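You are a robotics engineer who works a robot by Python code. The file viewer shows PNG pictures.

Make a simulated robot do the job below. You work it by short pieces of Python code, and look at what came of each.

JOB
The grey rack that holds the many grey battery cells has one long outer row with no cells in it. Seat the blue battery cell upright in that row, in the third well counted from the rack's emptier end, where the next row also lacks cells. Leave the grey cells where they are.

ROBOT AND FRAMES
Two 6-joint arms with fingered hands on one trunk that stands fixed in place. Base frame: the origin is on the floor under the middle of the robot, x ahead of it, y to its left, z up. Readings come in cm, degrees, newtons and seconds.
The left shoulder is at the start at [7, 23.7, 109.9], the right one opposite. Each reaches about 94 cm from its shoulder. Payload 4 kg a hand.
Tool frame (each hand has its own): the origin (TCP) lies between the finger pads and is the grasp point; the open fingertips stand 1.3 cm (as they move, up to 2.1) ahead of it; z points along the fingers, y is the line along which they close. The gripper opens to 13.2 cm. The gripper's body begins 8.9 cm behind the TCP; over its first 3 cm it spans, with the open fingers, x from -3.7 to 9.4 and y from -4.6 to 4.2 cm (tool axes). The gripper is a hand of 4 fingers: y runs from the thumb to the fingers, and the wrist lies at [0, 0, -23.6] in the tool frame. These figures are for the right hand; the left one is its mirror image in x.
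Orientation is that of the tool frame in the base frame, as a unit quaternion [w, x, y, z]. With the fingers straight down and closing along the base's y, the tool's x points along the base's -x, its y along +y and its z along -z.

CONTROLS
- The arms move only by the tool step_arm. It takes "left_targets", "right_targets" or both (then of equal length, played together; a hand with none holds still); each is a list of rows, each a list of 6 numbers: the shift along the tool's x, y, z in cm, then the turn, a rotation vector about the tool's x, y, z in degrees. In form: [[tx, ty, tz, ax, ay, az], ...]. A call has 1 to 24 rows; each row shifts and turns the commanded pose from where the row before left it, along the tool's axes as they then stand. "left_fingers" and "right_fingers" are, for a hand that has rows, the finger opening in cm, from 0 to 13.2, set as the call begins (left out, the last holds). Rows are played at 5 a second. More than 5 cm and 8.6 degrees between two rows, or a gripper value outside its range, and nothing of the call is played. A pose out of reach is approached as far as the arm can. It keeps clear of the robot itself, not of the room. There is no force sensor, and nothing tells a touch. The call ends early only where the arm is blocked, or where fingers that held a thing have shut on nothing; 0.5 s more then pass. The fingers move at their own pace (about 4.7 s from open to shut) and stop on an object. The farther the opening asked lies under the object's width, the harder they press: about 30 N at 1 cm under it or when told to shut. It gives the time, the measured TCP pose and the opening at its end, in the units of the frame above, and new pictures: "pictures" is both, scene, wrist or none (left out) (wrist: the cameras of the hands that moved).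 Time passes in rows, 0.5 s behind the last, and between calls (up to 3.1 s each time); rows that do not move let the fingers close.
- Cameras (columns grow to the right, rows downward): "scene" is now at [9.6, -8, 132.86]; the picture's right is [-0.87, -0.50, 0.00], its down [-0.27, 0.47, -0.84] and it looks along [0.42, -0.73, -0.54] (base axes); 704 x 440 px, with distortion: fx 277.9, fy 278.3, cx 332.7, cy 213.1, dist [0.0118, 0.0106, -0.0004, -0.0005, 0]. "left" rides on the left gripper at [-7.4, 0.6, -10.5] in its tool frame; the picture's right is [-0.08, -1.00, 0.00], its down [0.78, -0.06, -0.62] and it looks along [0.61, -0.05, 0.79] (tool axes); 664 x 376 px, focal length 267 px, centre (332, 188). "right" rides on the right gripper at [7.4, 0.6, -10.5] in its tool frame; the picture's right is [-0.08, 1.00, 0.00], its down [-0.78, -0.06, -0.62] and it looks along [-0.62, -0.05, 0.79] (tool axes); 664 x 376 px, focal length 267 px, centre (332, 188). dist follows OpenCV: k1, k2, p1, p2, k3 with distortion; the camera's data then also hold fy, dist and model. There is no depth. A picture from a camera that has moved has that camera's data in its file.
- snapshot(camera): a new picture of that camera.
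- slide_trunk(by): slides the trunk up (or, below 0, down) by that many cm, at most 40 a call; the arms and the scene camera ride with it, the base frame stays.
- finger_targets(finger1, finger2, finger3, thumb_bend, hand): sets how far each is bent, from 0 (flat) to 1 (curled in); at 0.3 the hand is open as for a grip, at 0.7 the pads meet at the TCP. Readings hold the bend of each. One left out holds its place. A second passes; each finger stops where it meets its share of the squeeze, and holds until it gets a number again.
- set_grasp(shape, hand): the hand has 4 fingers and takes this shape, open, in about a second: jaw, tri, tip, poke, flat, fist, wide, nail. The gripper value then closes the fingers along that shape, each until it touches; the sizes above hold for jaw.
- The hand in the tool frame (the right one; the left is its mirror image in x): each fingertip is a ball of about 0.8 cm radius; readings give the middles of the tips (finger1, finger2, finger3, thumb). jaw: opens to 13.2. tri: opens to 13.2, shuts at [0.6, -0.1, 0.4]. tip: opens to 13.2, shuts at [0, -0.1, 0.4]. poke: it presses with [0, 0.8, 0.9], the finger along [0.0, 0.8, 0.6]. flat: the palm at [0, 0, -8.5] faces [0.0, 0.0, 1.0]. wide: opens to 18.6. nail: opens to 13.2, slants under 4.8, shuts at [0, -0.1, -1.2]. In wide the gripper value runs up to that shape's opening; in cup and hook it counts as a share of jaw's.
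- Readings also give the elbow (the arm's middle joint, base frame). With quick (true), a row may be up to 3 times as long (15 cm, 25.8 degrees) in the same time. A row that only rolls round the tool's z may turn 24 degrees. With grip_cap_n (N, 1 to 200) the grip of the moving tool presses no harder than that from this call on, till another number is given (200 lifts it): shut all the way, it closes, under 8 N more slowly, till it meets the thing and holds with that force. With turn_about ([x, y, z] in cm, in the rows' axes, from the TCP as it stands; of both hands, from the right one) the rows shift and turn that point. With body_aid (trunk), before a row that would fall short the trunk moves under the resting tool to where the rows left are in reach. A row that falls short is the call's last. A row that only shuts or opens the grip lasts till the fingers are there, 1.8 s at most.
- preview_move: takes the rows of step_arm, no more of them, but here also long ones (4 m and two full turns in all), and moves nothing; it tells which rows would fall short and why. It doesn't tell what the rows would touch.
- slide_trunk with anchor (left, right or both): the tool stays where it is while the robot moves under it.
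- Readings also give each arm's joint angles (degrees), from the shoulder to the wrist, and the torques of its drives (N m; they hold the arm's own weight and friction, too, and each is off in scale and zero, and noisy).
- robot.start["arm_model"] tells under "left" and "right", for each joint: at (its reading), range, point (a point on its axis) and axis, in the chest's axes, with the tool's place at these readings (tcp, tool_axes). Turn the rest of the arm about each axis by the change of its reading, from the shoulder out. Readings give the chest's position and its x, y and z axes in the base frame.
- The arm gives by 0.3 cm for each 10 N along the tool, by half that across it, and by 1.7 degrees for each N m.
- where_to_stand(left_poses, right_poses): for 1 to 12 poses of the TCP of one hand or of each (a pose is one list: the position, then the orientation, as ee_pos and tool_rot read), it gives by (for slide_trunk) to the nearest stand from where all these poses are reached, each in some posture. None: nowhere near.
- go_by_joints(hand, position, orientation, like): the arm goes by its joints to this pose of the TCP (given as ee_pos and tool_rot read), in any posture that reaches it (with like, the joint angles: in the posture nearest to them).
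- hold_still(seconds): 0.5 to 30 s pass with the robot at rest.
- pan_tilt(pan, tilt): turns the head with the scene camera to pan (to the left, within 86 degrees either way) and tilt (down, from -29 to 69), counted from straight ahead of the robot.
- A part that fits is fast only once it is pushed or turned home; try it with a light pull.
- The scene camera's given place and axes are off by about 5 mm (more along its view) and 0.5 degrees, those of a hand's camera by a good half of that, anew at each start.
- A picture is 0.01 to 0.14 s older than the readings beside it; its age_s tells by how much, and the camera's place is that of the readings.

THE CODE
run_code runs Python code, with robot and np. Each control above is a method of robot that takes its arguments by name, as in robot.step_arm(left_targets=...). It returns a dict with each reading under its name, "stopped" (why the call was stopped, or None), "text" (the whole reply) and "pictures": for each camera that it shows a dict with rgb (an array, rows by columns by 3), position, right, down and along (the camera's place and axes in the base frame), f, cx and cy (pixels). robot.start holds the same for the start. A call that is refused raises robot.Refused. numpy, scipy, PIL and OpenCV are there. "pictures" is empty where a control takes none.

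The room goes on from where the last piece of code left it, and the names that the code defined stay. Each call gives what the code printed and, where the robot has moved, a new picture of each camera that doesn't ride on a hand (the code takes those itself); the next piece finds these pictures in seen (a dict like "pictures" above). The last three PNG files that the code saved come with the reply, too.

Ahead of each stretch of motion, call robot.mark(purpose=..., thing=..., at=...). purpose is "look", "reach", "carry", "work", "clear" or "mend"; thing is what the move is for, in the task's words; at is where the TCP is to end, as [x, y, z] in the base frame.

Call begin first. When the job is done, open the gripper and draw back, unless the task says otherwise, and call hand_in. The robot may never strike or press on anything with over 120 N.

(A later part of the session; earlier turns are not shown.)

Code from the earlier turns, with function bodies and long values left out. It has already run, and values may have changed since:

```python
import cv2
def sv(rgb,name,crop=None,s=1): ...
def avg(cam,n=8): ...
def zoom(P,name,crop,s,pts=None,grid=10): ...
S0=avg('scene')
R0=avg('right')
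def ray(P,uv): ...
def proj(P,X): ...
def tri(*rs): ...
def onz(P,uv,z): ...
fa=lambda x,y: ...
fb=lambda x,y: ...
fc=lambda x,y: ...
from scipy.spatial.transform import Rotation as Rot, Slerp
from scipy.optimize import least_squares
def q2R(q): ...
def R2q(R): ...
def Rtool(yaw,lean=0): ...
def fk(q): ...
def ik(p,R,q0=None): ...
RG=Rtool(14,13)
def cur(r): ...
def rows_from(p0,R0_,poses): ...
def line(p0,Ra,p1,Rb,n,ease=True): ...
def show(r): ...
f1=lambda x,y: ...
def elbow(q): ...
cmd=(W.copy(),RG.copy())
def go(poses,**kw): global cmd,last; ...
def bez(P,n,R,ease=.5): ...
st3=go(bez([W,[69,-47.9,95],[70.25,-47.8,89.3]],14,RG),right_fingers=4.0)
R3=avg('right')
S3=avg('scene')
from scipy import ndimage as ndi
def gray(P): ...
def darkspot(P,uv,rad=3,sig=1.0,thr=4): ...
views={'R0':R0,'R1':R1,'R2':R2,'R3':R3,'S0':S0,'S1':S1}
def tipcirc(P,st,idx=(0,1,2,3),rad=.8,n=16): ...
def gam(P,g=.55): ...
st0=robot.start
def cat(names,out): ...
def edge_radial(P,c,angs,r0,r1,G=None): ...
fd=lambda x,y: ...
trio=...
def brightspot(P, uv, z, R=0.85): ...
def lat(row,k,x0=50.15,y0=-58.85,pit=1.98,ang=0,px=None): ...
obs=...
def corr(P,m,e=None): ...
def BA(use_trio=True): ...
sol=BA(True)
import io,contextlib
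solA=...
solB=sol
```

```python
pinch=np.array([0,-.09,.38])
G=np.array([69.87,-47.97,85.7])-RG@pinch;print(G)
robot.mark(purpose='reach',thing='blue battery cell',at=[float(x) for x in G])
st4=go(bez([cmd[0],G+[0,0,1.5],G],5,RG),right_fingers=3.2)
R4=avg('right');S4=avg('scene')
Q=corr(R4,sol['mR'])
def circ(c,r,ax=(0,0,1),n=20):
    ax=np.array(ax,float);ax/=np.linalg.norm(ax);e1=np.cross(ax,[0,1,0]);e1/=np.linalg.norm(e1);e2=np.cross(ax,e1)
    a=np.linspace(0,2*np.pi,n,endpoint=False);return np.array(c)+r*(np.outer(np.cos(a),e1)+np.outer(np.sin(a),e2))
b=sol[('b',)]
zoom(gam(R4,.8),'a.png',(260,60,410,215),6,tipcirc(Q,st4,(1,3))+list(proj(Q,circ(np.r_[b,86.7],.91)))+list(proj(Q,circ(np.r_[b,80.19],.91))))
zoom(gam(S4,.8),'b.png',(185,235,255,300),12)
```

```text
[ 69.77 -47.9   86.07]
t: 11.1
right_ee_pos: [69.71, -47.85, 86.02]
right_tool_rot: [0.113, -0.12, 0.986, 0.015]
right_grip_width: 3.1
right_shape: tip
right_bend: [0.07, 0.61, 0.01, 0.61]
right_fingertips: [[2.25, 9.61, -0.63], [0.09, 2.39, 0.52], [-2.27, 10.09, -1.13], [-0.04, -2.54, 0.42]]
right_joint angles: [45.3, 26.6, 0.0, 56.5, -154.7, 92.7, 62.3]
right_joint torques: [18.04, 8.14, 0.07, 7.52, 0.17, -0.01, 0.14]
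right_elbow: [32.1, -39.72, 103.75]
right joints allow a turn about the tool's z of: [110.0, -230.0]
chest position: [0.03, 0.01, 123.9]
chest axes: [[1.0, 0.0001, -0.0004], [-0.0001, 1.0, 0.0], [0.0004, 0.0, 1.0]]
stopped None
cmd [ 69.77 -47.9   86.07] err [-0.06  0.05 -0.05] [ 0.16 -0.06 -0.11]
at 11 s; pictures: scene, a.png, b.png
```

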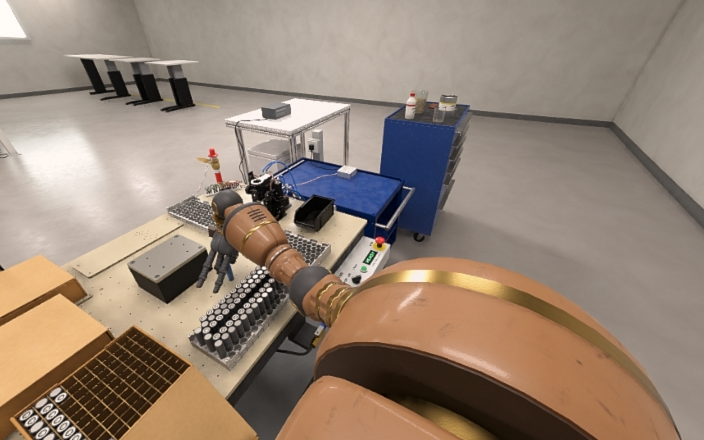

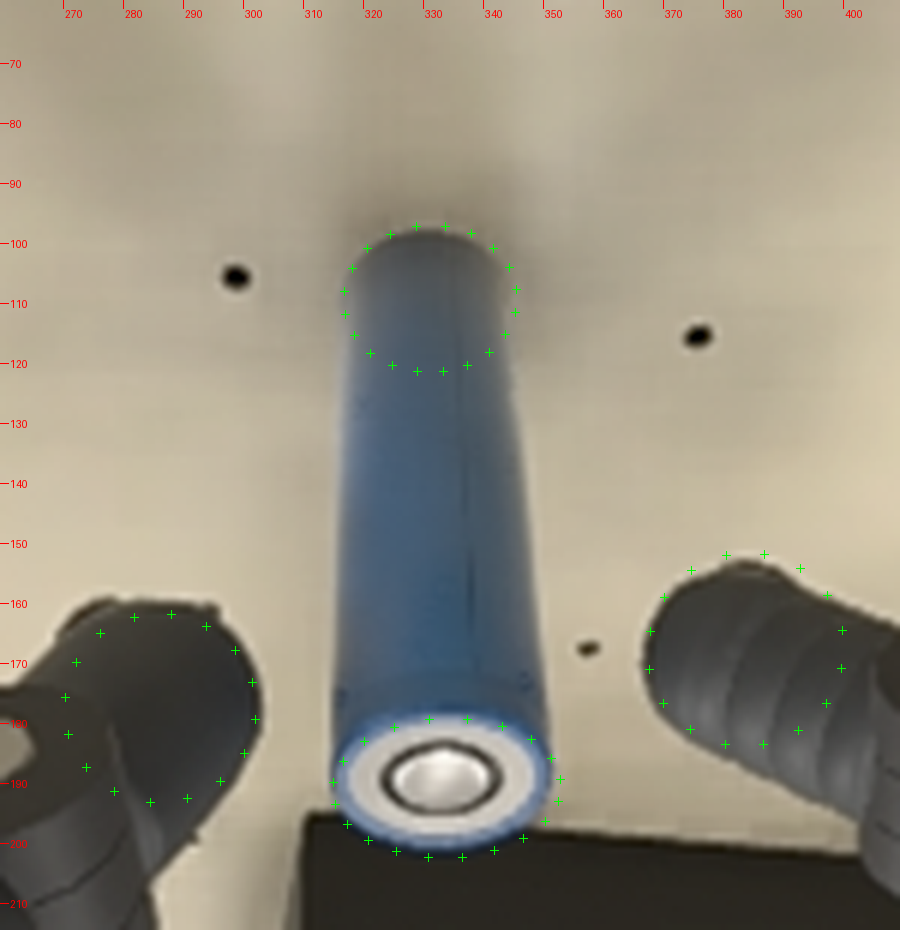

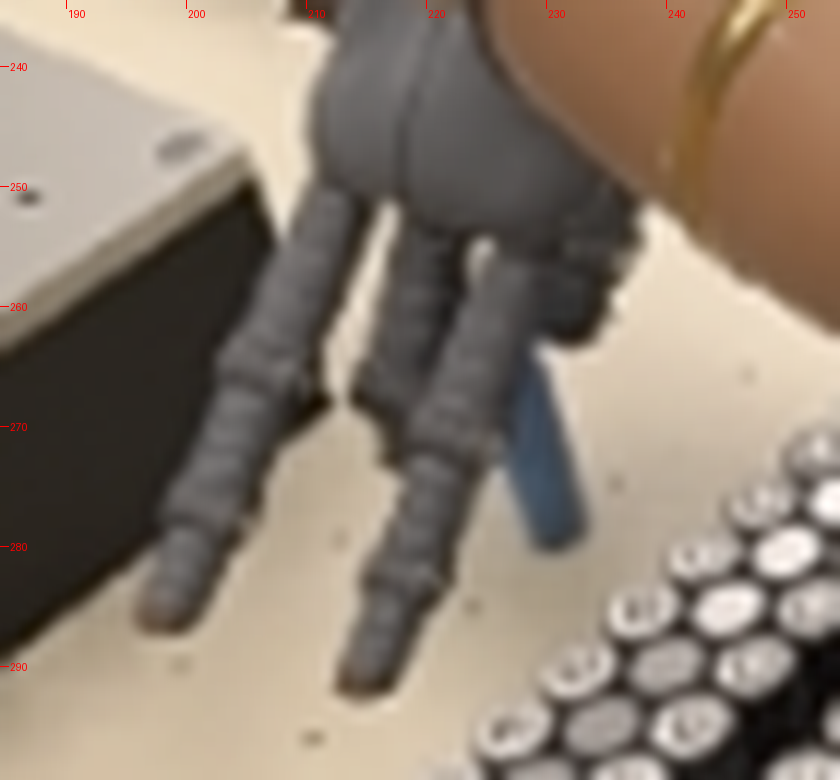

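```python
G2=G+RG@[0,-.1,0]+[.03,0,0]
st5=go([(G2,RG)]*5,right_fingers=0,grip_cap_n=15)
R5=avg('right');S5=avg('scene')
Q=corr(R5,sol['mR'])
zoom(gam(R5,.8),'a.png',(260,60,410,215),6,tipcirc(Q,st5,(1,3))+list(proj(Q,circ(np.r_[b,86.7],.91)))+list(proj(Q,circ(np.r_[b,80.19],.91))))
zoom(gam(S5,.8),'b.png',(185,235,255,300),12)
```

```text
t: 12.6
right_ee_pos: [69.78, -48.02, 86.05]
right_tool_rot: [0.113, -0.12, 0.986, 0.015]
right_grip_width: 1.39
right_shape: tip
right_bend: [0.13, 0.66, 0.12, 0.66]
right_fingertips: [[2.25, 9.04, -0.38], [0.03, 1.56, 0.55], [-2.27, 9.24, -0.29], [-0.04, -1.47, 0.19]]
right_joint angles: [45.6, 26.5, 0.0, 56.0, -154.8, 92.5, 62.1]
right_joint torques: [19.99, 7.83, -0.22, 7.26, 0.15, -0.05, 0.1]
right_elbow: [31.96, -39.6, 103.55]
right joints allow a turn about the tool's z of: [110.0, -230.0]
chest position: [0.02, 0.01, 123.9]
chest axes: [[1.0, 0.0001, -0.0003], [-0.0001, 1.0, 0.0], [0.0003, 0.0, 1.0]]
stopped None
cmd [ 69.82 -48.    86.07] err [-0.04 -0.02 -0.02] [ 0.16 -0.06 -0.11]
at 13 s; pictures: scene, a.png, b.png
```

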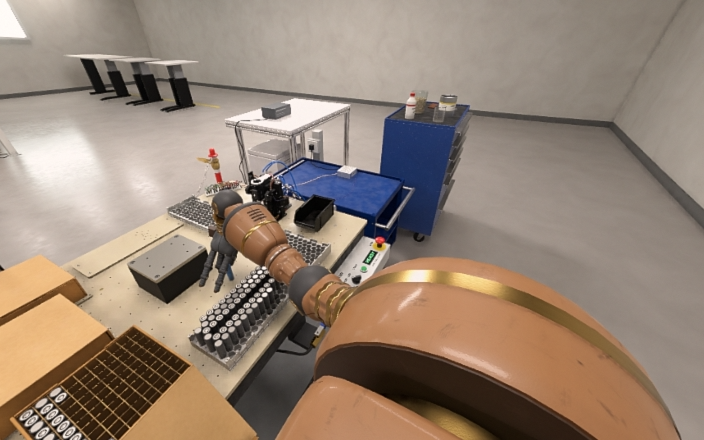

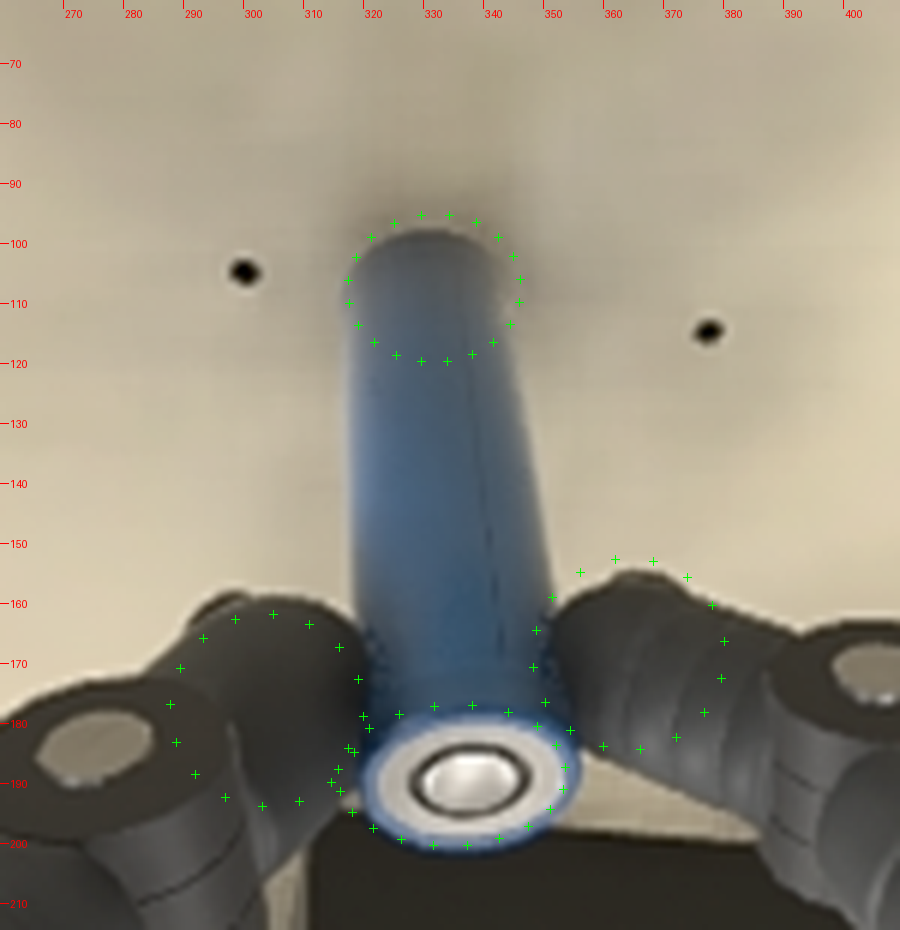

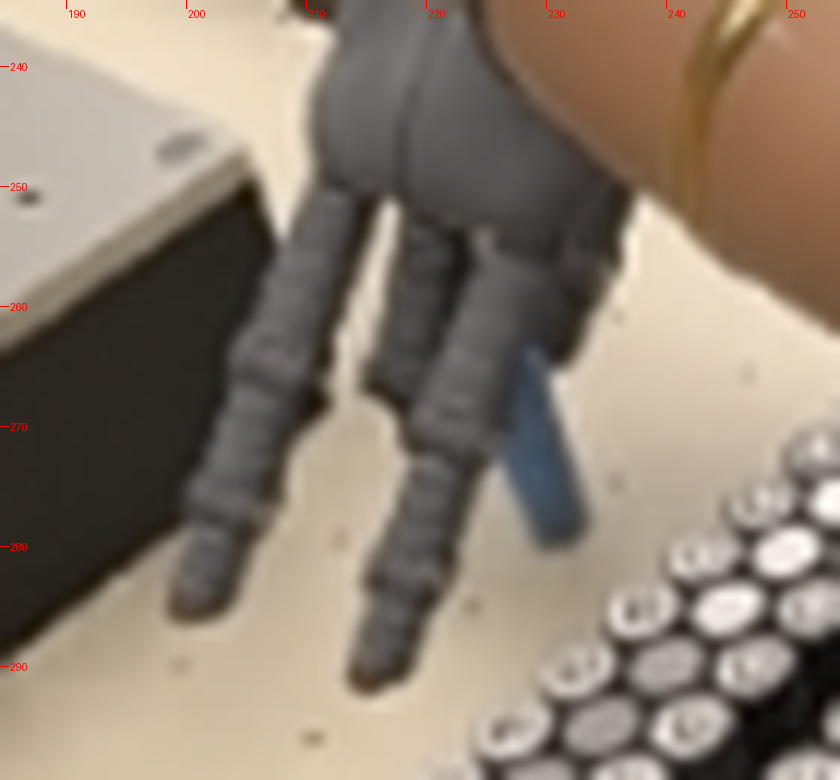

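```python
sv(gam(R5,.7)['rgb'],'a.png',None,2)
p,R=cur(st5)
def ontoolx(P,st,uv,x):
    p,R=cur(st);o,d=ray(P,uv);o=R.T@(o-p);d=R.T@d;return o+d*(x-o[0])/d[0]
Q5=corr(R5,sol['mR']);Q3=corr(R3,sol['mR'])
print('thumb DIP closed',ontoolx(Q5,st5,(275.3,184.2),1.15))
print('thumb DIP open4',ontoolx(Q3,st3,(247,187),1.15),'rim',[ontoolx(Q3,st3,uv,1.1) for uv in [(226,195),(271,184),(255,175.5),(243,203)]])
print('thumb PIP open4',ontoolx(Q3,st3,(177,243),1.25))
Q0=corr(R0,sol['mR'],sol['R0']);T0=corr(S0,sol['mS'],sol['S0'])
print('well3',*tri(ray(Q0,fa(330,277)),ray(T0,fc(904,475))))
for a,b_ in zip([(210,357),(299,351),(388,344),(478,335),(568,328),(659,322)],[(918,399),(877,436),(836,476),(790,518),(746,560),(700,604)]):
    print('row2',*tri(ray(Q0,fa(*a)),ray(T0,fc(*b_))))
cells=[(3.43,1.975*(k-3)) for k in range(1,17)]+[(1.715,1.975*(k-2.5)) for k in range(7,17)]
def clear(pts):
    d=[]
    for c in cells:
        h=np.maximum(np.linalg.norm(pts[:,:2]-c,axis=1)-.92,0);v=np.maximum(pts[:,2]-87.08,0);d.append(np.hypot(h,v).min())
    return min(d)
def disc(c,r,w): return np.vstack([circ(np.array(c)+[x,0,0],r,(1,0,0.0001),32) for x in (-w,0,w)])
for yaw in [10,14,16,18,20,22,26]:
    R=Rtool(yaw,13);T=lambda P_:(np.atleast_2d(P_)-pinch)@R.T+[0,0,86.05]
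    d0=ontoolx(Q5,st5,(275.3,184.2),1.15)*[0,1,1]
    print(yaw,np.array([clear(T([-2.3,9.2,-.3]))-.8,clear(T(disc([-2.3,8.2,-1.9],.9,1.1))),clear(T(disc(d0,1.0,1.15))),clear(T(disc(d0+[0,-.9,0],1.0,1.15))),clear(T([0,-2.5,.4]))-.85]))
```

```text
thumb DIP closed [ 1.15 -2.35 -1.76]
thumb DIP open4 [ 1.15 -3.63 -2.01] rim [array([ 1.1 , -4.42, -2.39]), array([ 1.1 , -2.66, -1.84]), array([ 1.1 , -3.5 , -1.14]), array([ 1.1 , -3.56, -2.96])]
thumb PIP open4 [ 1.25 -5.21 -4.96]
well3 [ 49.93 -54.95  82.3 ] [np.float64(0.07835192453210811), np.float64(0.07835192453211128)]
row2 [ 51.65 -57.88  82.34] [np.float64(0.03219278634340312), np.float64(0.03219278634341708)]
row2 [ 51.63 -55.9   82.39] [np.float64(0.03180007381974267), np.float64(0.031800073819722885)]
row2 [ 51.59 -53.94  82.38] [np.float64(0.012975813649177164), np.float64(0.012975813649162962)]
row2 [ 51.6  -51.97  82.31] [np.float64(0.04848514438629941), np.float64(0.04848514438629241)]
row2 [ 51.54 -50.    82.35] [np.float64(0.033848442556965064), np.float64(0.03384844255696105)]
row2 [ 51.49 -48.04  82.39] [np.float64(0.007540263038615589), np.float64(0.007540263038630188)]
10 [-0.28  0.92  1.31  1.21  1.26]
14 [0.33 1.08 1.15 1.03 1.1 ]
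16 [0.64 1.1  1.08 0.95 1.01]
18 [0.95 1.19 1.   0.88 0.93]
20 [1.27 1.34 0.92 0.82 0.85]
22 [1.58 1.53 0.85 0.74 0.77]
26 [2.21 1.99 0.72 0.56 0.61]
at 13 s; pictures: a.png
```

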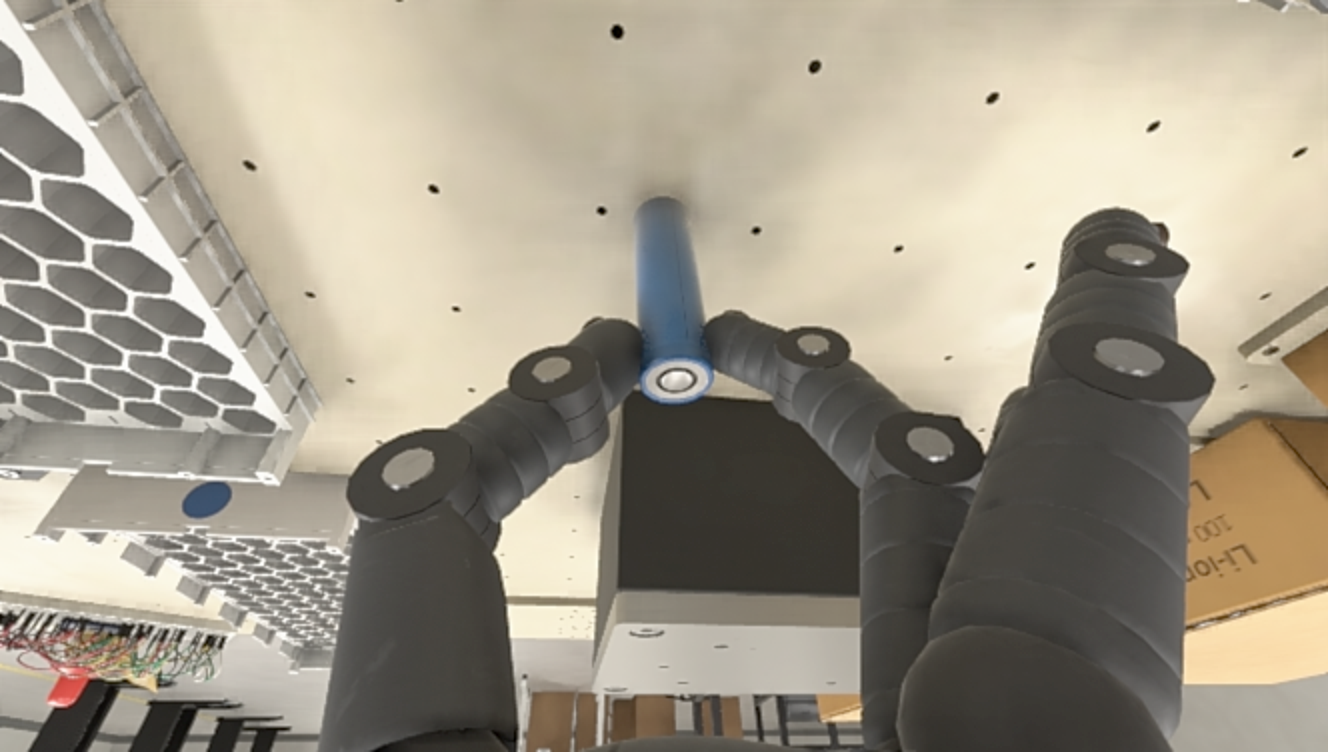

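```python
RP=Rtool(18,13)
well=np.array([49.9,-54.95])
A=np.r_[well,93.6]-RP@np.array([0,.05,.38])
ps=bez([G2,G2+[0,0,8],[70,-48,97],[62,-51,95],[52,-54.3,96.5],A],22,RG,ease=.8)
sl=Slerp([0,1],Rot.from_matrix([RG,RP]))
ps=[(p,sl(np.clip((i-3)/18,0,1)).as_matrix()) for i,(p,_) in enumerate(ps)]
print(np.array([p for p,_ in ps]))
assert all(p[2]>94.3 for p,_ in ps if 51<p[0]<63)
pv=robot.preview_move(right_targets=rows_from(cmd[0],cmd[1],ps))['text'];print(pv)
if 'would fall short' not in pv:
    robot.mark(purpose='carry',thing='blue battery cell',at=[49.8,-55.0,86.4])
    st6=go(ps)
    R6=avg('right');S6=avg('scene')
    sv(R6['rgb'],'a.png',None,2)
    zoom(gam(R6,.8),'b.png',(260,10,410,215),6)
    zoom(gam(S6,.8),'c.png',(245,215,325,305),11)
```

```text
[[ 69.82 -48.    86.62]
 [ 69.82 -48.    87.47]
 [ 69.8  -48.01  88.55]
 [ 69.75 -48.03  89.75]
 [ 69.61 -48.09  90.97]
 [ 69.33 -48.2   92.12]
 [ 68.85 -48.38  93.15]
 [ 68.1  -48.66  93.99]
 [ 67.04 -49.05  94.64]
 [ 65.68 -49.55  95.11]
 [ 64.02 -50.14  95.4 ]
 [ 62.15 -50.81  95.56]
 [ 60.13 -51.51  95.62]
 [ 58.1  -52.22  95.6 ]
 [ 56.15 -52.89  95.51]
 [ 54.4  -53.49  95.37]
 [ 52.92 -53.99  95.18]
 [ 51.75 -54.38  94.94]
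 [ 50.9  -54.67  94.66]
 [ 50.33 -54.86  94.38]
 [ 50.   -54.97  94.14]
 [ 49.83 -55.02  93.97]]
every row is in reach
right fingertips at the last pose, as now bent (base frame): [[44.8, -47.1, 93.7], [49.5, -53.6, 93.4], [49.1, -45.6, 94.7], [50.4, -56.4, 93.6]]
t: 17.5
right_ee_pos: [49.91, -55.13, 93.88]
right_tool_rot: [0.11, -0.156, 0.982, 0.02]
right_grip_width: 1.38
right_shape: tip
right_bend: [0.19, 0.66, 0.25, 0.66]
right_fingertips: [[2.28, 8.45, 0.19], [0.03, 1.56, 0.55], [-2.27, 7.89, 0.37], [-0.04, -1.47, 0.19]]
right_joint angles: [3.1, 75.0, 0.0, 97.7, -101.9, 82.5, 79.4]
right_joint torques: [8.78, 19.89, -0.04, 2.3, 0.14, -0.22, 0.09]
right_elbow: [10.39, -58.36, 114.92]
right joints allow a turn about the tool's z of: [90.0, -250.0]
chest position: [0.03, -0.0, 123.9]
chest axes: [[1.0, 0.0001, -0.0004], [-0.0001, 1.0, 0.0001], [0.0004, -0.0001, 1.0]]
stopped None
cmd [ 49.83 -55.02  93.97] err [ 0.08 -0.11 -0.09] [0.22 0.25 0.09]
at 17 s; pictures: scene, a.png, b.png, c.png
```

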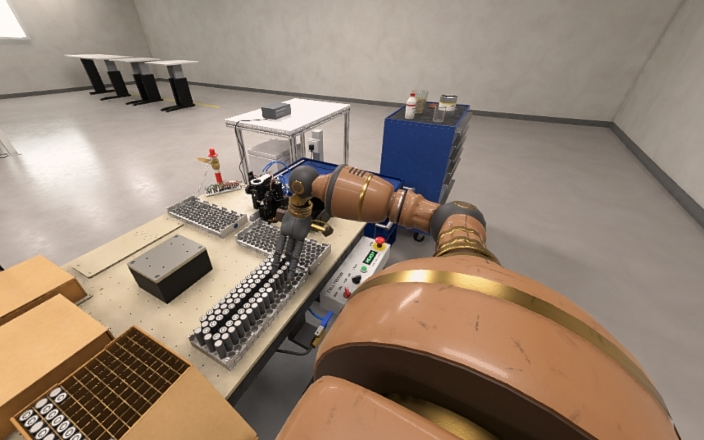

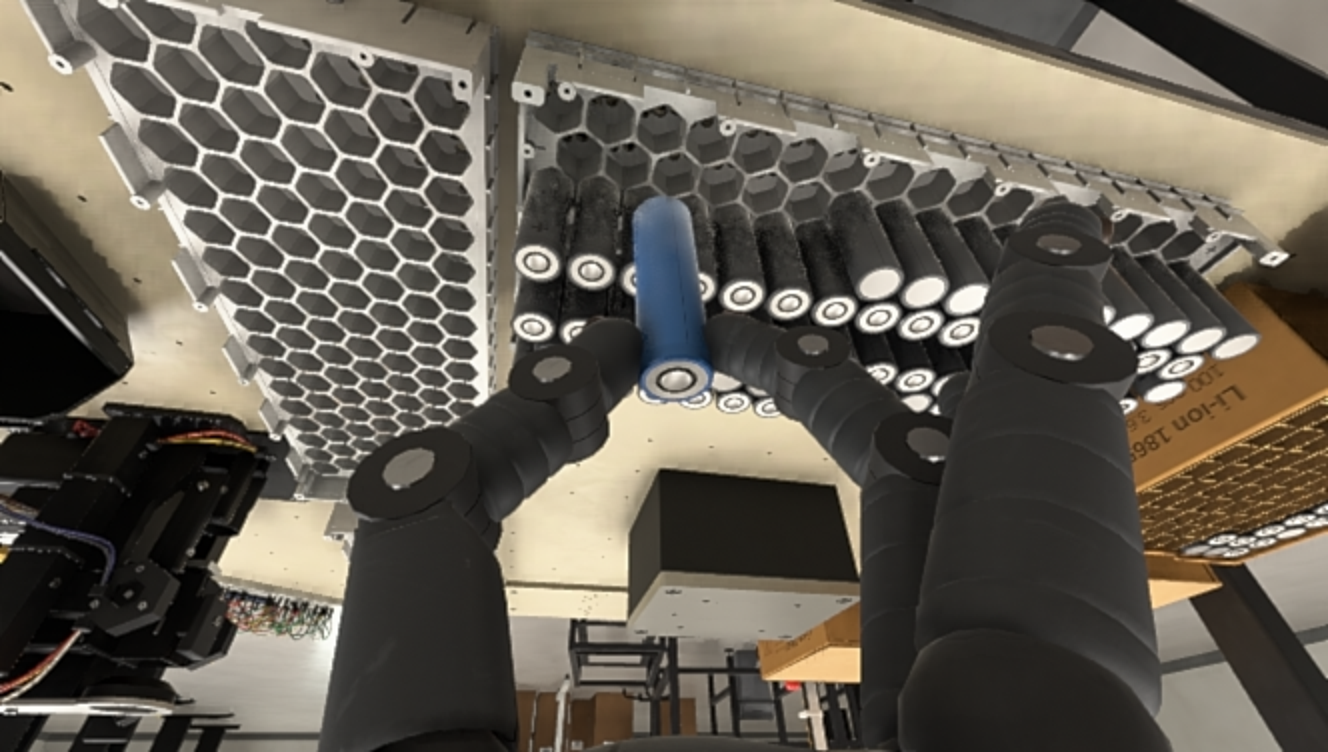

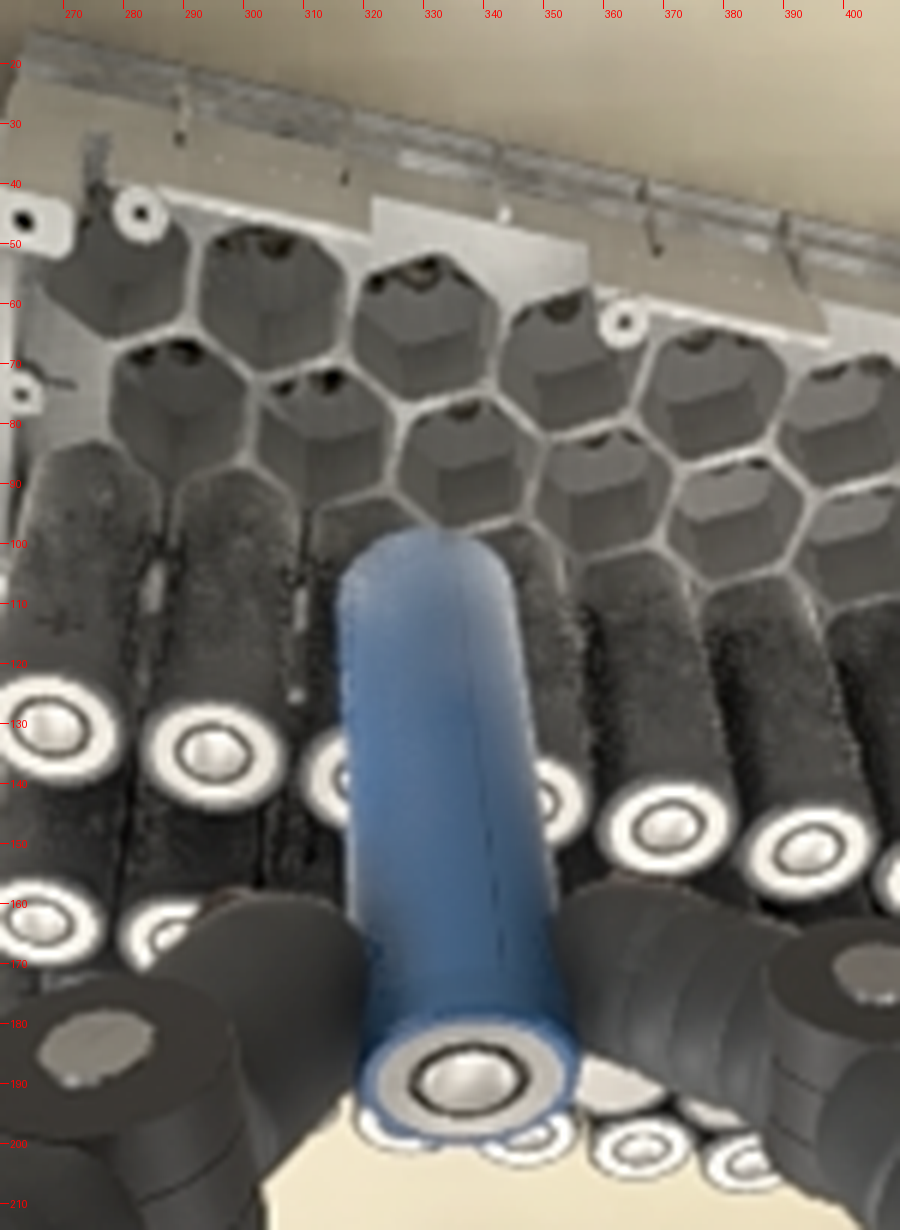

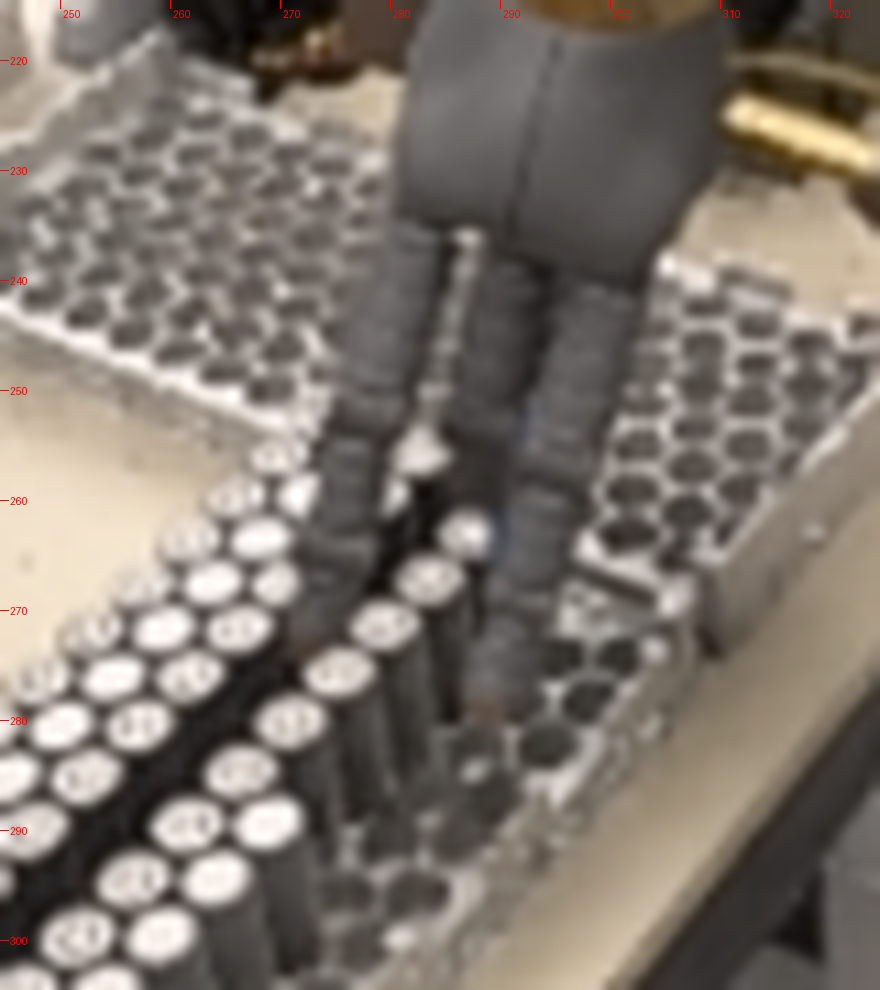

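```python
from scipy.optimize import minimize
def addview(n,P,cellkeys=()):
    global obs
    views[n]=P;obs=[o for o in obs if o[0]!=n];Q=corr(P,sol['mR']);d=[]
    for k in sol:
        if isinstance(k,tuple) and k[0]=='h':
            uv=proj(Q,np.r_[sol[k],sol['z'][0]])[0];m=darkspot(P,uv,4)
            if m is not None: obs.append((n,k,m));d.append(m-uv)
    for k in cellkeys:
        uv=proj(Q,np.r_[sol[k],sol['z'][1]])[0];m,s,dd=brightspot(Q,uv,sol['z'][1])
        if s>20 and dd<.4: obs.append((n,k,m));d.append(m-uv)
    print(n,len(d),np.mean(d,0),np.std(d,0))
addview('R4',R4);addview('R5',R5);addview('R6',R6,[('c',3,k) for k in (1,2,5,6,7,8,9)]+[('c',5,1),('c',5,10)])
def hexpts(c,pit,ang,scale=1,n=5,edges=range(6)):
    R_=pit/np.sqrt(3)*scale;out=[]
    for e in edges:
        a0=ang+e*np.pi/3;a1=a0+np.pi/3
        for t in (np.arange(n)+.5)/n:
            out.append([c[0]+R_*((1-t)*np.cos(a0)+t*np.cos(a1)),c[1]+R_*((1-t)*np.sin(a0)+t*np.sin(a1)),c[2]])
    return np.array(out)
def hexfit(Q,X,edges=range(6),ang=.007):
    Gm=np.log(ndi.gaussian_filter(gray(Q),.6)+10)
    def sc(d):
        return -ndi.map_coordinates(Gm,proj(Q,hexpts(X+[d[0],d[1],0],1.975,ang,edges=edges)).T[::-1],order=3,prefilter=False).mean()
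    g=[(sc((a,b_)),a,b_) for a in np.arange(-.3,.31,.1) for b_ in np.arange(-.3,.31,.1)];_,a,b_=min(g)
    s=minimize(sc,[a,b_],method='Nelder-Mead',options=dict(initial_simplex=np.array([[0,0],[.05,0],[0,.05]])+[a,b_],xatol=.002,fatol=1e-5))
    return X+[s.x[0],s.x[1],0]
obs=[o for o in obs if o[1][0]!='w']
for n in ['R0','R1','R6','S0']:
    Q=corr(views[n],sol['m'+n[0]],sol.get(n))
    for row,k in [(1,3),(1,6),(2,2),(2,3),(2,4),(2,5)]:
        X=hexfit(Q,np.r_[lat(row,k,49.96,-58.92,1.975,.007),82.4]);obs.append((n,('w',row,k),proj(Q,X)[0]))
        print(n,row,k,X)
sol=BA(True)
print({k:v for k,v in sol.items() if isinstance(k,tuple) and (k[0]=='w' or k[:2]==('c',3))})
```

```text
R4 12 [-0.38 -1.42] [0.5  0.18]
R5 12 [ 0.32 -0.57] [0.24 0.26]
R6 12 [-1.69 -1.17] [0.49 0.29]
R0 1 3 [ 49.8  -54.94  82.4 ]
R0 1 6 [ 49.71 -49.03  82.4 ]
R0 2 2 [ 51.55 -55.91  82.4 ]
R0 2 3 [ 51.56 -53.94  82.4 ]
R0 2 4 [ 51.55 -51.98  82.4 ]
R0 2 5 [ 51.56 -50.03  82.4 ]
R1 1 3 [ 49.77 -54.95  82.4 ]
R1 1 6 [ 49.73 -49.06  82.4 ]
R1 2 2 [ 51.6  -55.91  82.4 ]
R1 2 3 [ 51.57 -53.95  82.4 ]
R1 2 4 [ 51.57 -52.01  82.4 ]
R1 2 5 [ 51.58 -50.05  82.4 ]
R6 1 3 [ 49.79 -55.17  82.4 ]
R6 1 6 [ 49.74 -49.33  82.4 ]
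R6 2 2 [ 51.51 -56.14  82.4 ]
R6 2 3 [ 51.5  -54.19  82.4 ]
R6 2 4 [ 51.48 -52.24  82.4 ]
R6 2 5 [ 51.47 -50.3   82.4 ]
S0 1 3 [ 49.3  -54.78  82.4 ]
S0 1 6 [ 49.29 -48.9   82.4 ]
S0 2 2 [ 51.42 -55.77  82.4 ]
S0 2 3 [ 51.31 -53.78  82.4 ]
S0 2 4 [ 51.41 -51.8   82.4 ]
S0 2 5 [ 51.4  -49.91  82.4 ]
rms 0.49034986537764036
mR [-0.03 -0.27 -0.35 -0.29 -0.08  0.03] [0.16 0.14 0.19 0.09 0.09 0.11]
mS [ 0.12  0.38  0.94  0.1  -0.    0.5 ] [0.18 0.25 0.19 0.12 0.15 0.12]
z [80.06 86.94 86.56 82.06] [0.22 0.22 0.22 0.23]
tip [-0.07 -0.19  0.77] [0.17 0.22 0.06]
('b',) [ 69.95 -47.96] [0.12 0.17]
R0 [-0.06 -0.02  0.03 -0.   -0.01 -0.05] [0.05 0.04 0.04 0.06 0.06 0.06]
R1 [ 0.04 -0.02 -0.02 -0.06 -0.05 -0.09] [0.05 0.04 0.04 0.07 0.06 0.05]
R2 [ 0.01 -0.03 -0.   -0.07 -0.04  0.08] [0.03 0.03 0.03 0.06 0.06 0.05]
R3 [-0.01  0.03 -0.1   0.01  0.06  0.04] [0.03 0.03 0.03 0.06 0.08 0.05]
S0 [ 0.   -0.01 -0.   -0.01 -0.02  0.  ] [0.05 0.05 0.05 0.08 0.08 0.08]
S1 [-0.    0.01 -0.    0.01  0.   -0.01] [0.05 0.05 0.05 0.08 0.08 0.08]
R4 [ 0.01  0.03  0.05 -0.03 -0.01 -0.05] [0.03 0.03 0.04 0.06 0.08 0.06]
R5 [ 0.02 -0.05 -0.02  0.01  0.03  0.07] [0.03 0.03 0.03 0.06 0.08 0.06]
R6 [-0.02  0.06  0.06  0.11 -0.01 -0.01] [0.04 0.04 0.04 0.08 0.07 0.06]
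{('c', 3, 1): array([ 53.48, -58.95]), ('c', 3, 10): array([ 53.32, -41.14]), ('c', 3, 11): array([ 53.29, -39.17]), ('c', 3, 12): array([ 53.27, -37.17]), ('c', 3, 13): array([ 53.23, -35.21]), ('c', 3, 2): array([ 53.45, -56.99]), ('c', 3, 3): array([ 53.45, -55.  ]), ('c', 3, 4): array([ 53.45, -53.02]), ('c', 3, 5): array([ 53.41, -51.04]), ('c', 3, 6): array([ 53.38, -49.07]), ('c', 3, 7): array([ 53.38, -47.09]), ('c', 3, 8): array([ 53.35, -45.1 ]), ('c', 3, 9): array([ 53.31, -43.11]), ('w', 1, 3): array([ 49.97, -55.05]), ('w', 1, 6): array([ 49.9 , -49.11]), ('w', 2, 2): array([ 51.74, -56.03]), ('w', 2, 3): array([ 51.73, -54.05]), ('w', 2, 4): array([ 51.71, -52.06]), ('w', 2, 5): array([ 51.7 , -50.09])}
at 17 s; pictures: none, as the robot has not moved
```

```python
def ringpts(P,c,a_=9.3,b_=5.7):
    G=gray(P);out=[]
    for a in np.linspace(0,2*np.pi,32,endpoint=False):
        rr=np.arange(.7,1.3,.005);val=ndi.map_coordinates(G,[c[1]+rr*b_*np.sin(a),c[0]+rr*a_*np.cos(a)],order=3);k=val.argmin()
        out.append((c[0]+rr[k]*a_*np.cos(a),c[1]+rr[k]*b_*np.sin(a)))
    return np.array(out)
for n,P,c in [('R4',R4,(333.1,189.3)),('R5',R5,(337.7,189.6)),('R6',R6,(337.7,189.5))]:
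    print(n,cv2.fitEllipse(ringpts(P,c).astype(np.float32)))
def sil(Q,top,ax,r=.91,L=6.5):
    # silhouette points and outward image normals: sides and lower arc
    ax=ax/np.linalg.norm(ax);w=Q['position']-top;w=w-(w@ax)*ax;D=np.linalg.norm(w);e1=w/D;e2=np.cross(ax,e1);t=np.arccos(r/D)
    X=[];N=[]
    for s in (-1,1):
        n=np.cos(t)*e1+s*np.sin(t)*e2
        for h in np.linspace(2.0,L-.3,14): X.append(top-h*ax+r*n);N.append(n)
    for a in np.linspace(-t*.85,t*.85,13):
        n=np.cos(a)*e1+np.sin(a)*e2;X.append(top-L*ax+r*n);N.append(n)
    X=np.array(X);uv=proj(Q,X);d=proj(Q,X+.01*np.array(N))-uv
    return uv,d/np.linalg.norm(d,axis=1)[:,None]
def edges(P,uv,nn,w=2.5):
    I=P['rgb'].astype(float);ss=np.arange(-w,w,.05);out=[]
    for p,n in zip(uv,nn):
        v=np.stack([ndi.map_coordinates(I[...,c],[p[1]+ss*n[1],p[0]+ss*n[0]],order=3) for c in range(3)],1)
        g=np.linalg.norm(np.gradient(v,axis=0),axis=1);out.append(p+ss[g.argmax()]*n)
    return np.array(out)
def fitcell(Q,top0,ax0,ringc,rr=None,r=None,fixax=False,L=6.5):
    rp=ringpts(Q,ringc);x=np.r_[top0,ax0[:2]/ax0[2],rr or .46,r or .9,L]
    for it in range(2):
        uv,nn=sil(Q,x[:3],np.r_[x[3:5],1],x[6],x[7]);E=edges(Q,uv,nn,2.5-it)
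        def f(y):
            ax=np.r_[y[3:5],1];ax/=np.linalg.norm(ax);u,n=sil(Q,y[:3],ax,y[6],y[7]);res=list(((E-u)*n).sum(1)/.3)
            for p in rp:
                o,d=ray(Q,p);X=o+d*((y[:3]-o)@ax)/(d@ax);res.append((np.linalg.norm(X-y[:3])-y[5])/.008)
            if fixax: res+=[y[3]*1e4,y[4]*1e4,(y[2]-top0[2])*1e3]
            else: res+=[(y[5]-rr)*1e4,(y[6]-r)/.02,(y[7]-L)*1e3]
            return np.array(res)
        s=least_squares(f,x,loss='soft_l1');x=s.x
    return x,E
Q4=corr(R4,sol['mR'],sol['R4']);Q5=corr(R5,sol['mR'],sol['R5']);Q6=corr(R6,sol['mR'],sol['R6'])
x4,E4=fitcell(Q4,np.r_[sol[('b',)],sol['z'][2]],np.array([0,0,1.]),(333.1,189.3),fixax=True);print(x4.round(3).tolist())
ax0=np.array([-.008,.034,1])
x5,E5=fitcell(Q5,onz(Q5,(337.7,189.6),x4[2]),ax0,(337.7,189.6),x4[5],x4[6],L=x4[7]);print(x5.round(3).tolist(),np.degrees(x5[3:5]))
x6,E6=fitcell(Q6,onz(Q6,(337.7,189.5),x4[2]+7.9),ax0,(337.7,189.5),x4[5],x4[6],L=x4[7]);print(x6.round(3).tolist(),np.degrees(x6[3:5]))
for Q,x in[(Q4,x4),(Q5,x5),(Q6,x6)]:
    C=np.stack([Q['right'],Q['down'],Q['along']]);ax=np.r_[x[3:5],1];ax/=np.linalg.norm(ax);print(C@(x[:3]-Q['position']),C@(x[:3]-6.5*ax-Q['position']),x[:3]-6.5*ax)
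zoom(R4,'a1.png',(300,85,370,210),8,E4);zoom(R6,'a2.png',(300,85,370,210),8,E6)
zoom(R6,'a3.png',(300,35,370,100),8,list(proj(Q6,hexpts(np.r_[sol[('w',1,3)],sol['z'][3]],1.975,.01)))+list(proj(Q6,circ(np.r_[sol[('w',1,3)],sol['z'][3]],.0))))
cat(['a1.png','a2.png','a3.png'],'a.png')
```

```text
R4 ((333.09033203125, 189.36798095703125), (11.132856369018555, 18.186006546020508), 87.8236083984375)
R5 ((337.8424377441406, 189.7104949951172), (11.020755767822266, 18.25979232788086), 84.21285247802734)
R6 ((337.6515197753906, 189.61309814453125), (11.0956449508667, 18.185832977294922), 84.6392822265625)
[69.979, -47.965, 86.561, -0.0, 0.0, 0.437, 0.86, 6.422]
[70.02, -47.826, 86.582, -0.003, 0.039, 0.437, 0.864, 6.422] [-0.19  2.23]
[50.028, -54.922, 94.436, -0.002, 0.034, 0.437, 0.929, 6.422] [-0.12  1.92]
[ 0.05  0.07 12.92] [-0.08 -5.02 16.96] [ 69.98 -47.97  80.06]
[ 0.28  0.09 12.89] [-0.1  -5.   16.91] [ 70.04 -48.08  80.09]
[ 0.27  0.09 12.93] [-0.09 -4.98 16.98] [ 50.04 -55.14  87.94]
at 17 s; pictures: a2.png, a3.png, a.png
```

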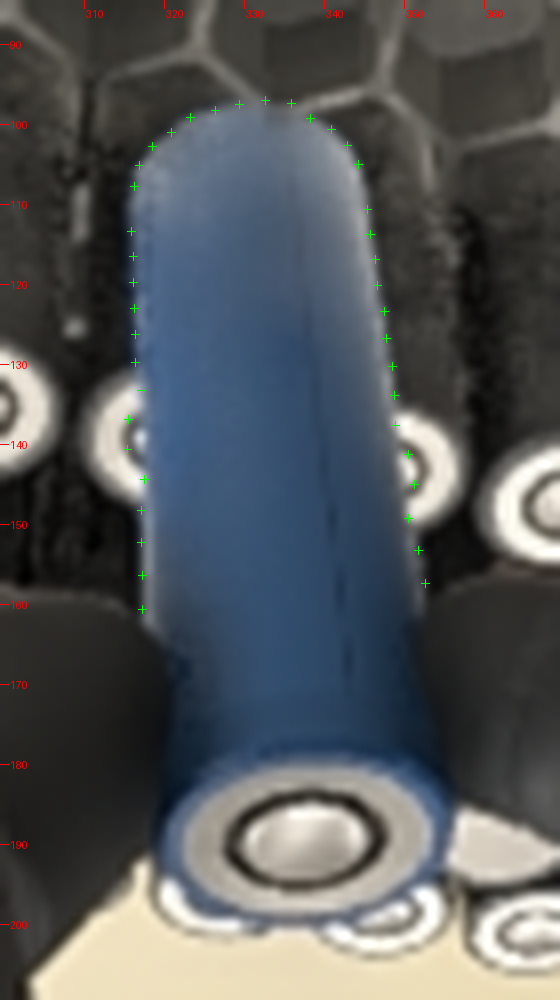

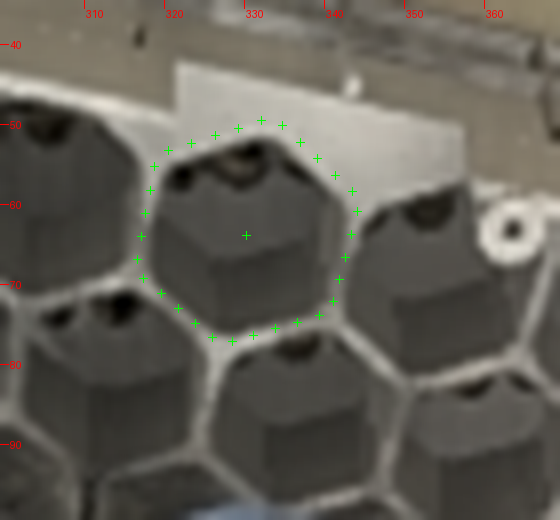

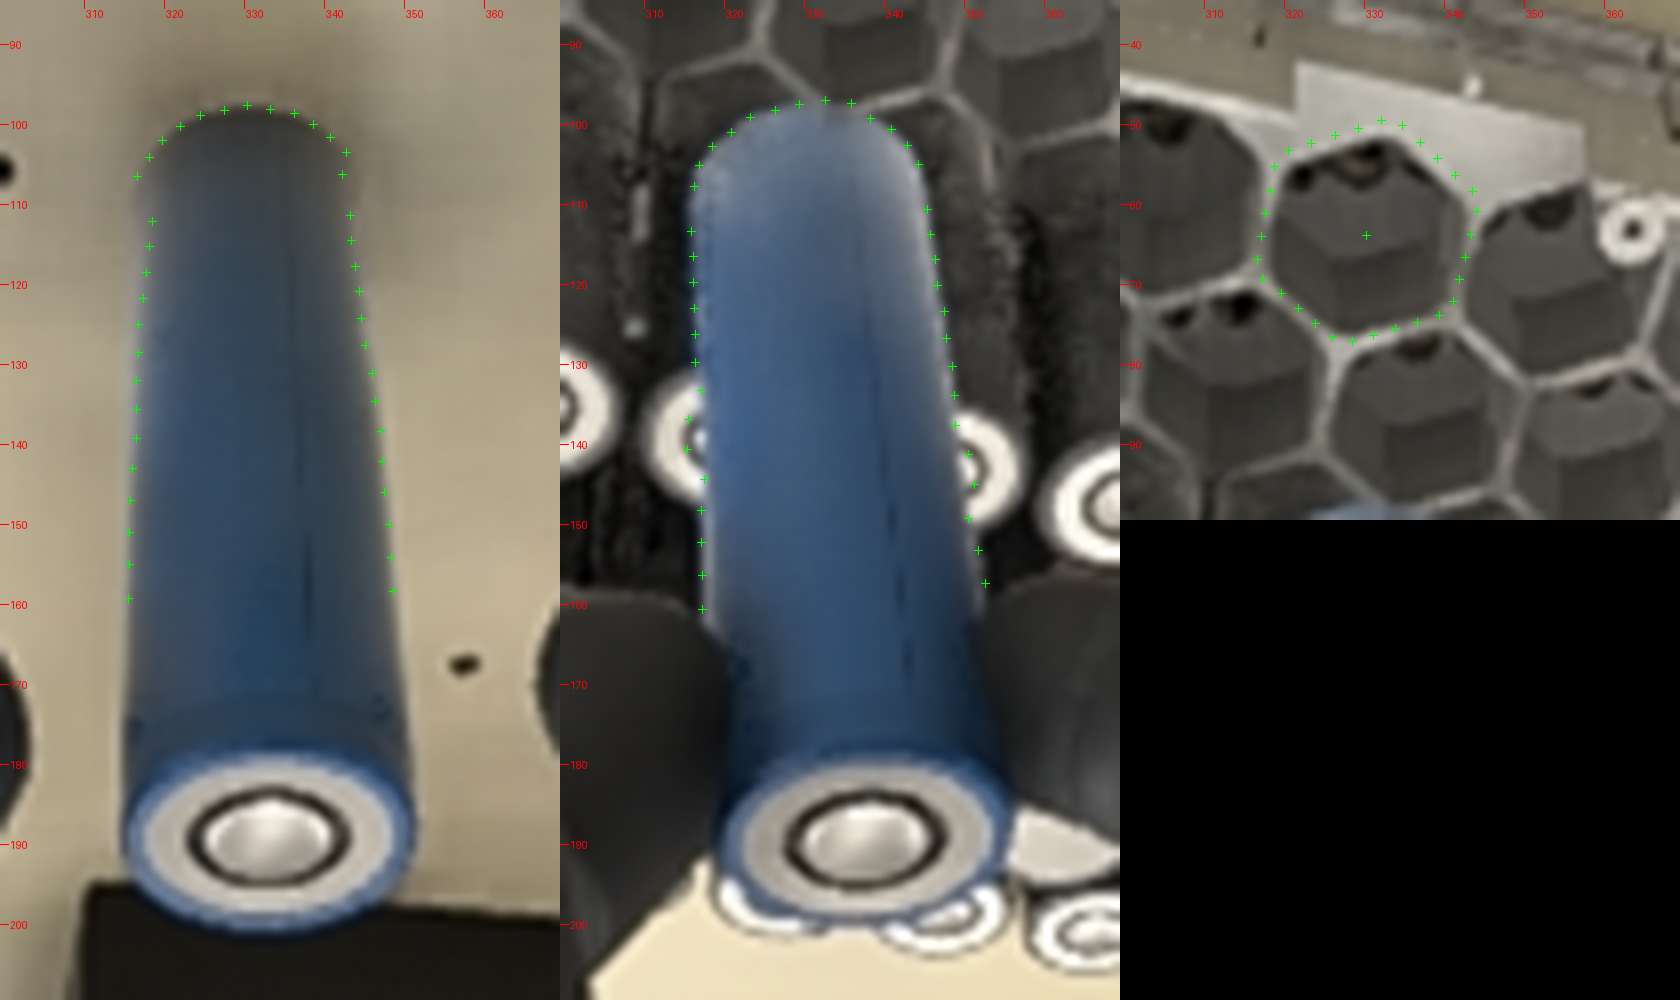

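```python
topC=np.array([.27,.09,12.92]);botC=np.array([-.09,-5.0,16.96])
def cellw(Q):
    C=np.stack([Q['right'],Q['down'],Q['along']],1);return Q['position']+C@topC,Q['position']+C@botC
def aim(Q,goal,dyaw=0,fixtilt=1):
    t,bt=cellw(Q);ax=(t-bt)/np.linalg.norm(t-bt);print('bottom',bt,'tilt',np.degrees(ax[:2]))
    D=Rot.from_euler('z',dyaw,degrees=True).as_matrix()@Rot.from_rotvec(np.cross(ax,[0,0,1])*fixtilt).as_matrix()
    return np.array(goal)+D@(cmd[0]-bt),D@cmd[1]
well=np.array([50.02,-55.06]);zr=sol['z'][3]
p1,R1_=aim(Q6,np.r_[well,zr+.5],4)
ps=line(cmd[0],cmd[1],p1,R1_,7)
print(robot.preview_move(right_targets=rows_from(cmd[0],cmd[1],ps+[(p1-[0,0,2.5],R1_)]))['text'])
st7=go(ps)
R7=avg('right');S7=avg('scene')
sv(R7['rgb'],'a.png',None,2)
zoom(gam(R7,.8),'b.png',(270,65,400,215),8)
zoom(gam(S7,.8),'c.png',(245,235,325,315),11)
```

```text
bottom [ 50.01 -55.14  87.94] tilt [0.08 1.88]
every row is in reach
right fingertips at the last pose, as now bent (base frame): [[44.7, -48.2, 85.6], [49.4, -53.7, 85.6], [49.0, -47.0, 86.5], [50.5, -56.5, 85.7]]
t: 19.2
right_ee_pos: [49.88, -55.16, 88.58]
right_tool_rot: [0.116, -0.187, 0.975, 0.036]
right_grip_width: 1.38
right_shape: tip
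right_bend: [0.19, 0.66, 0.25, 0.66]
right_fingertips: [[2.28, 8.45, 0.19], [0.03, 1.56, 0.55], [-2.27, 7.89, 0.37], [-0.04, -1.47, 0.19]]
right_joint angles: [1.8, 68.4, 0.0, 93.7, -105.6, 80.5, 71.5]
right_joint torques: [9.6, 19.43, 0.24, 3.26, 0.06, 0.0, 0.06]
right_elbow: [10.66, -57.19, 110.73]
right joints allow a turn about the tool's z of: [100.0, -240.0]
chest position: [0.01, -0.0, 123.9]
chest axes: [[1.0, 0.0001, -0.0002], [-0.0001, 1.0, 0.0001], [0.0002, -0.0001, 1.0]]
stopped None
cmd [ 49.84 -55.15  88.59] err [ 0.04 -0.01 -0.01] [-0.14 -0.28 -0.11]
at 19 s; pictures: scene, a.png, b.png, c.png
```

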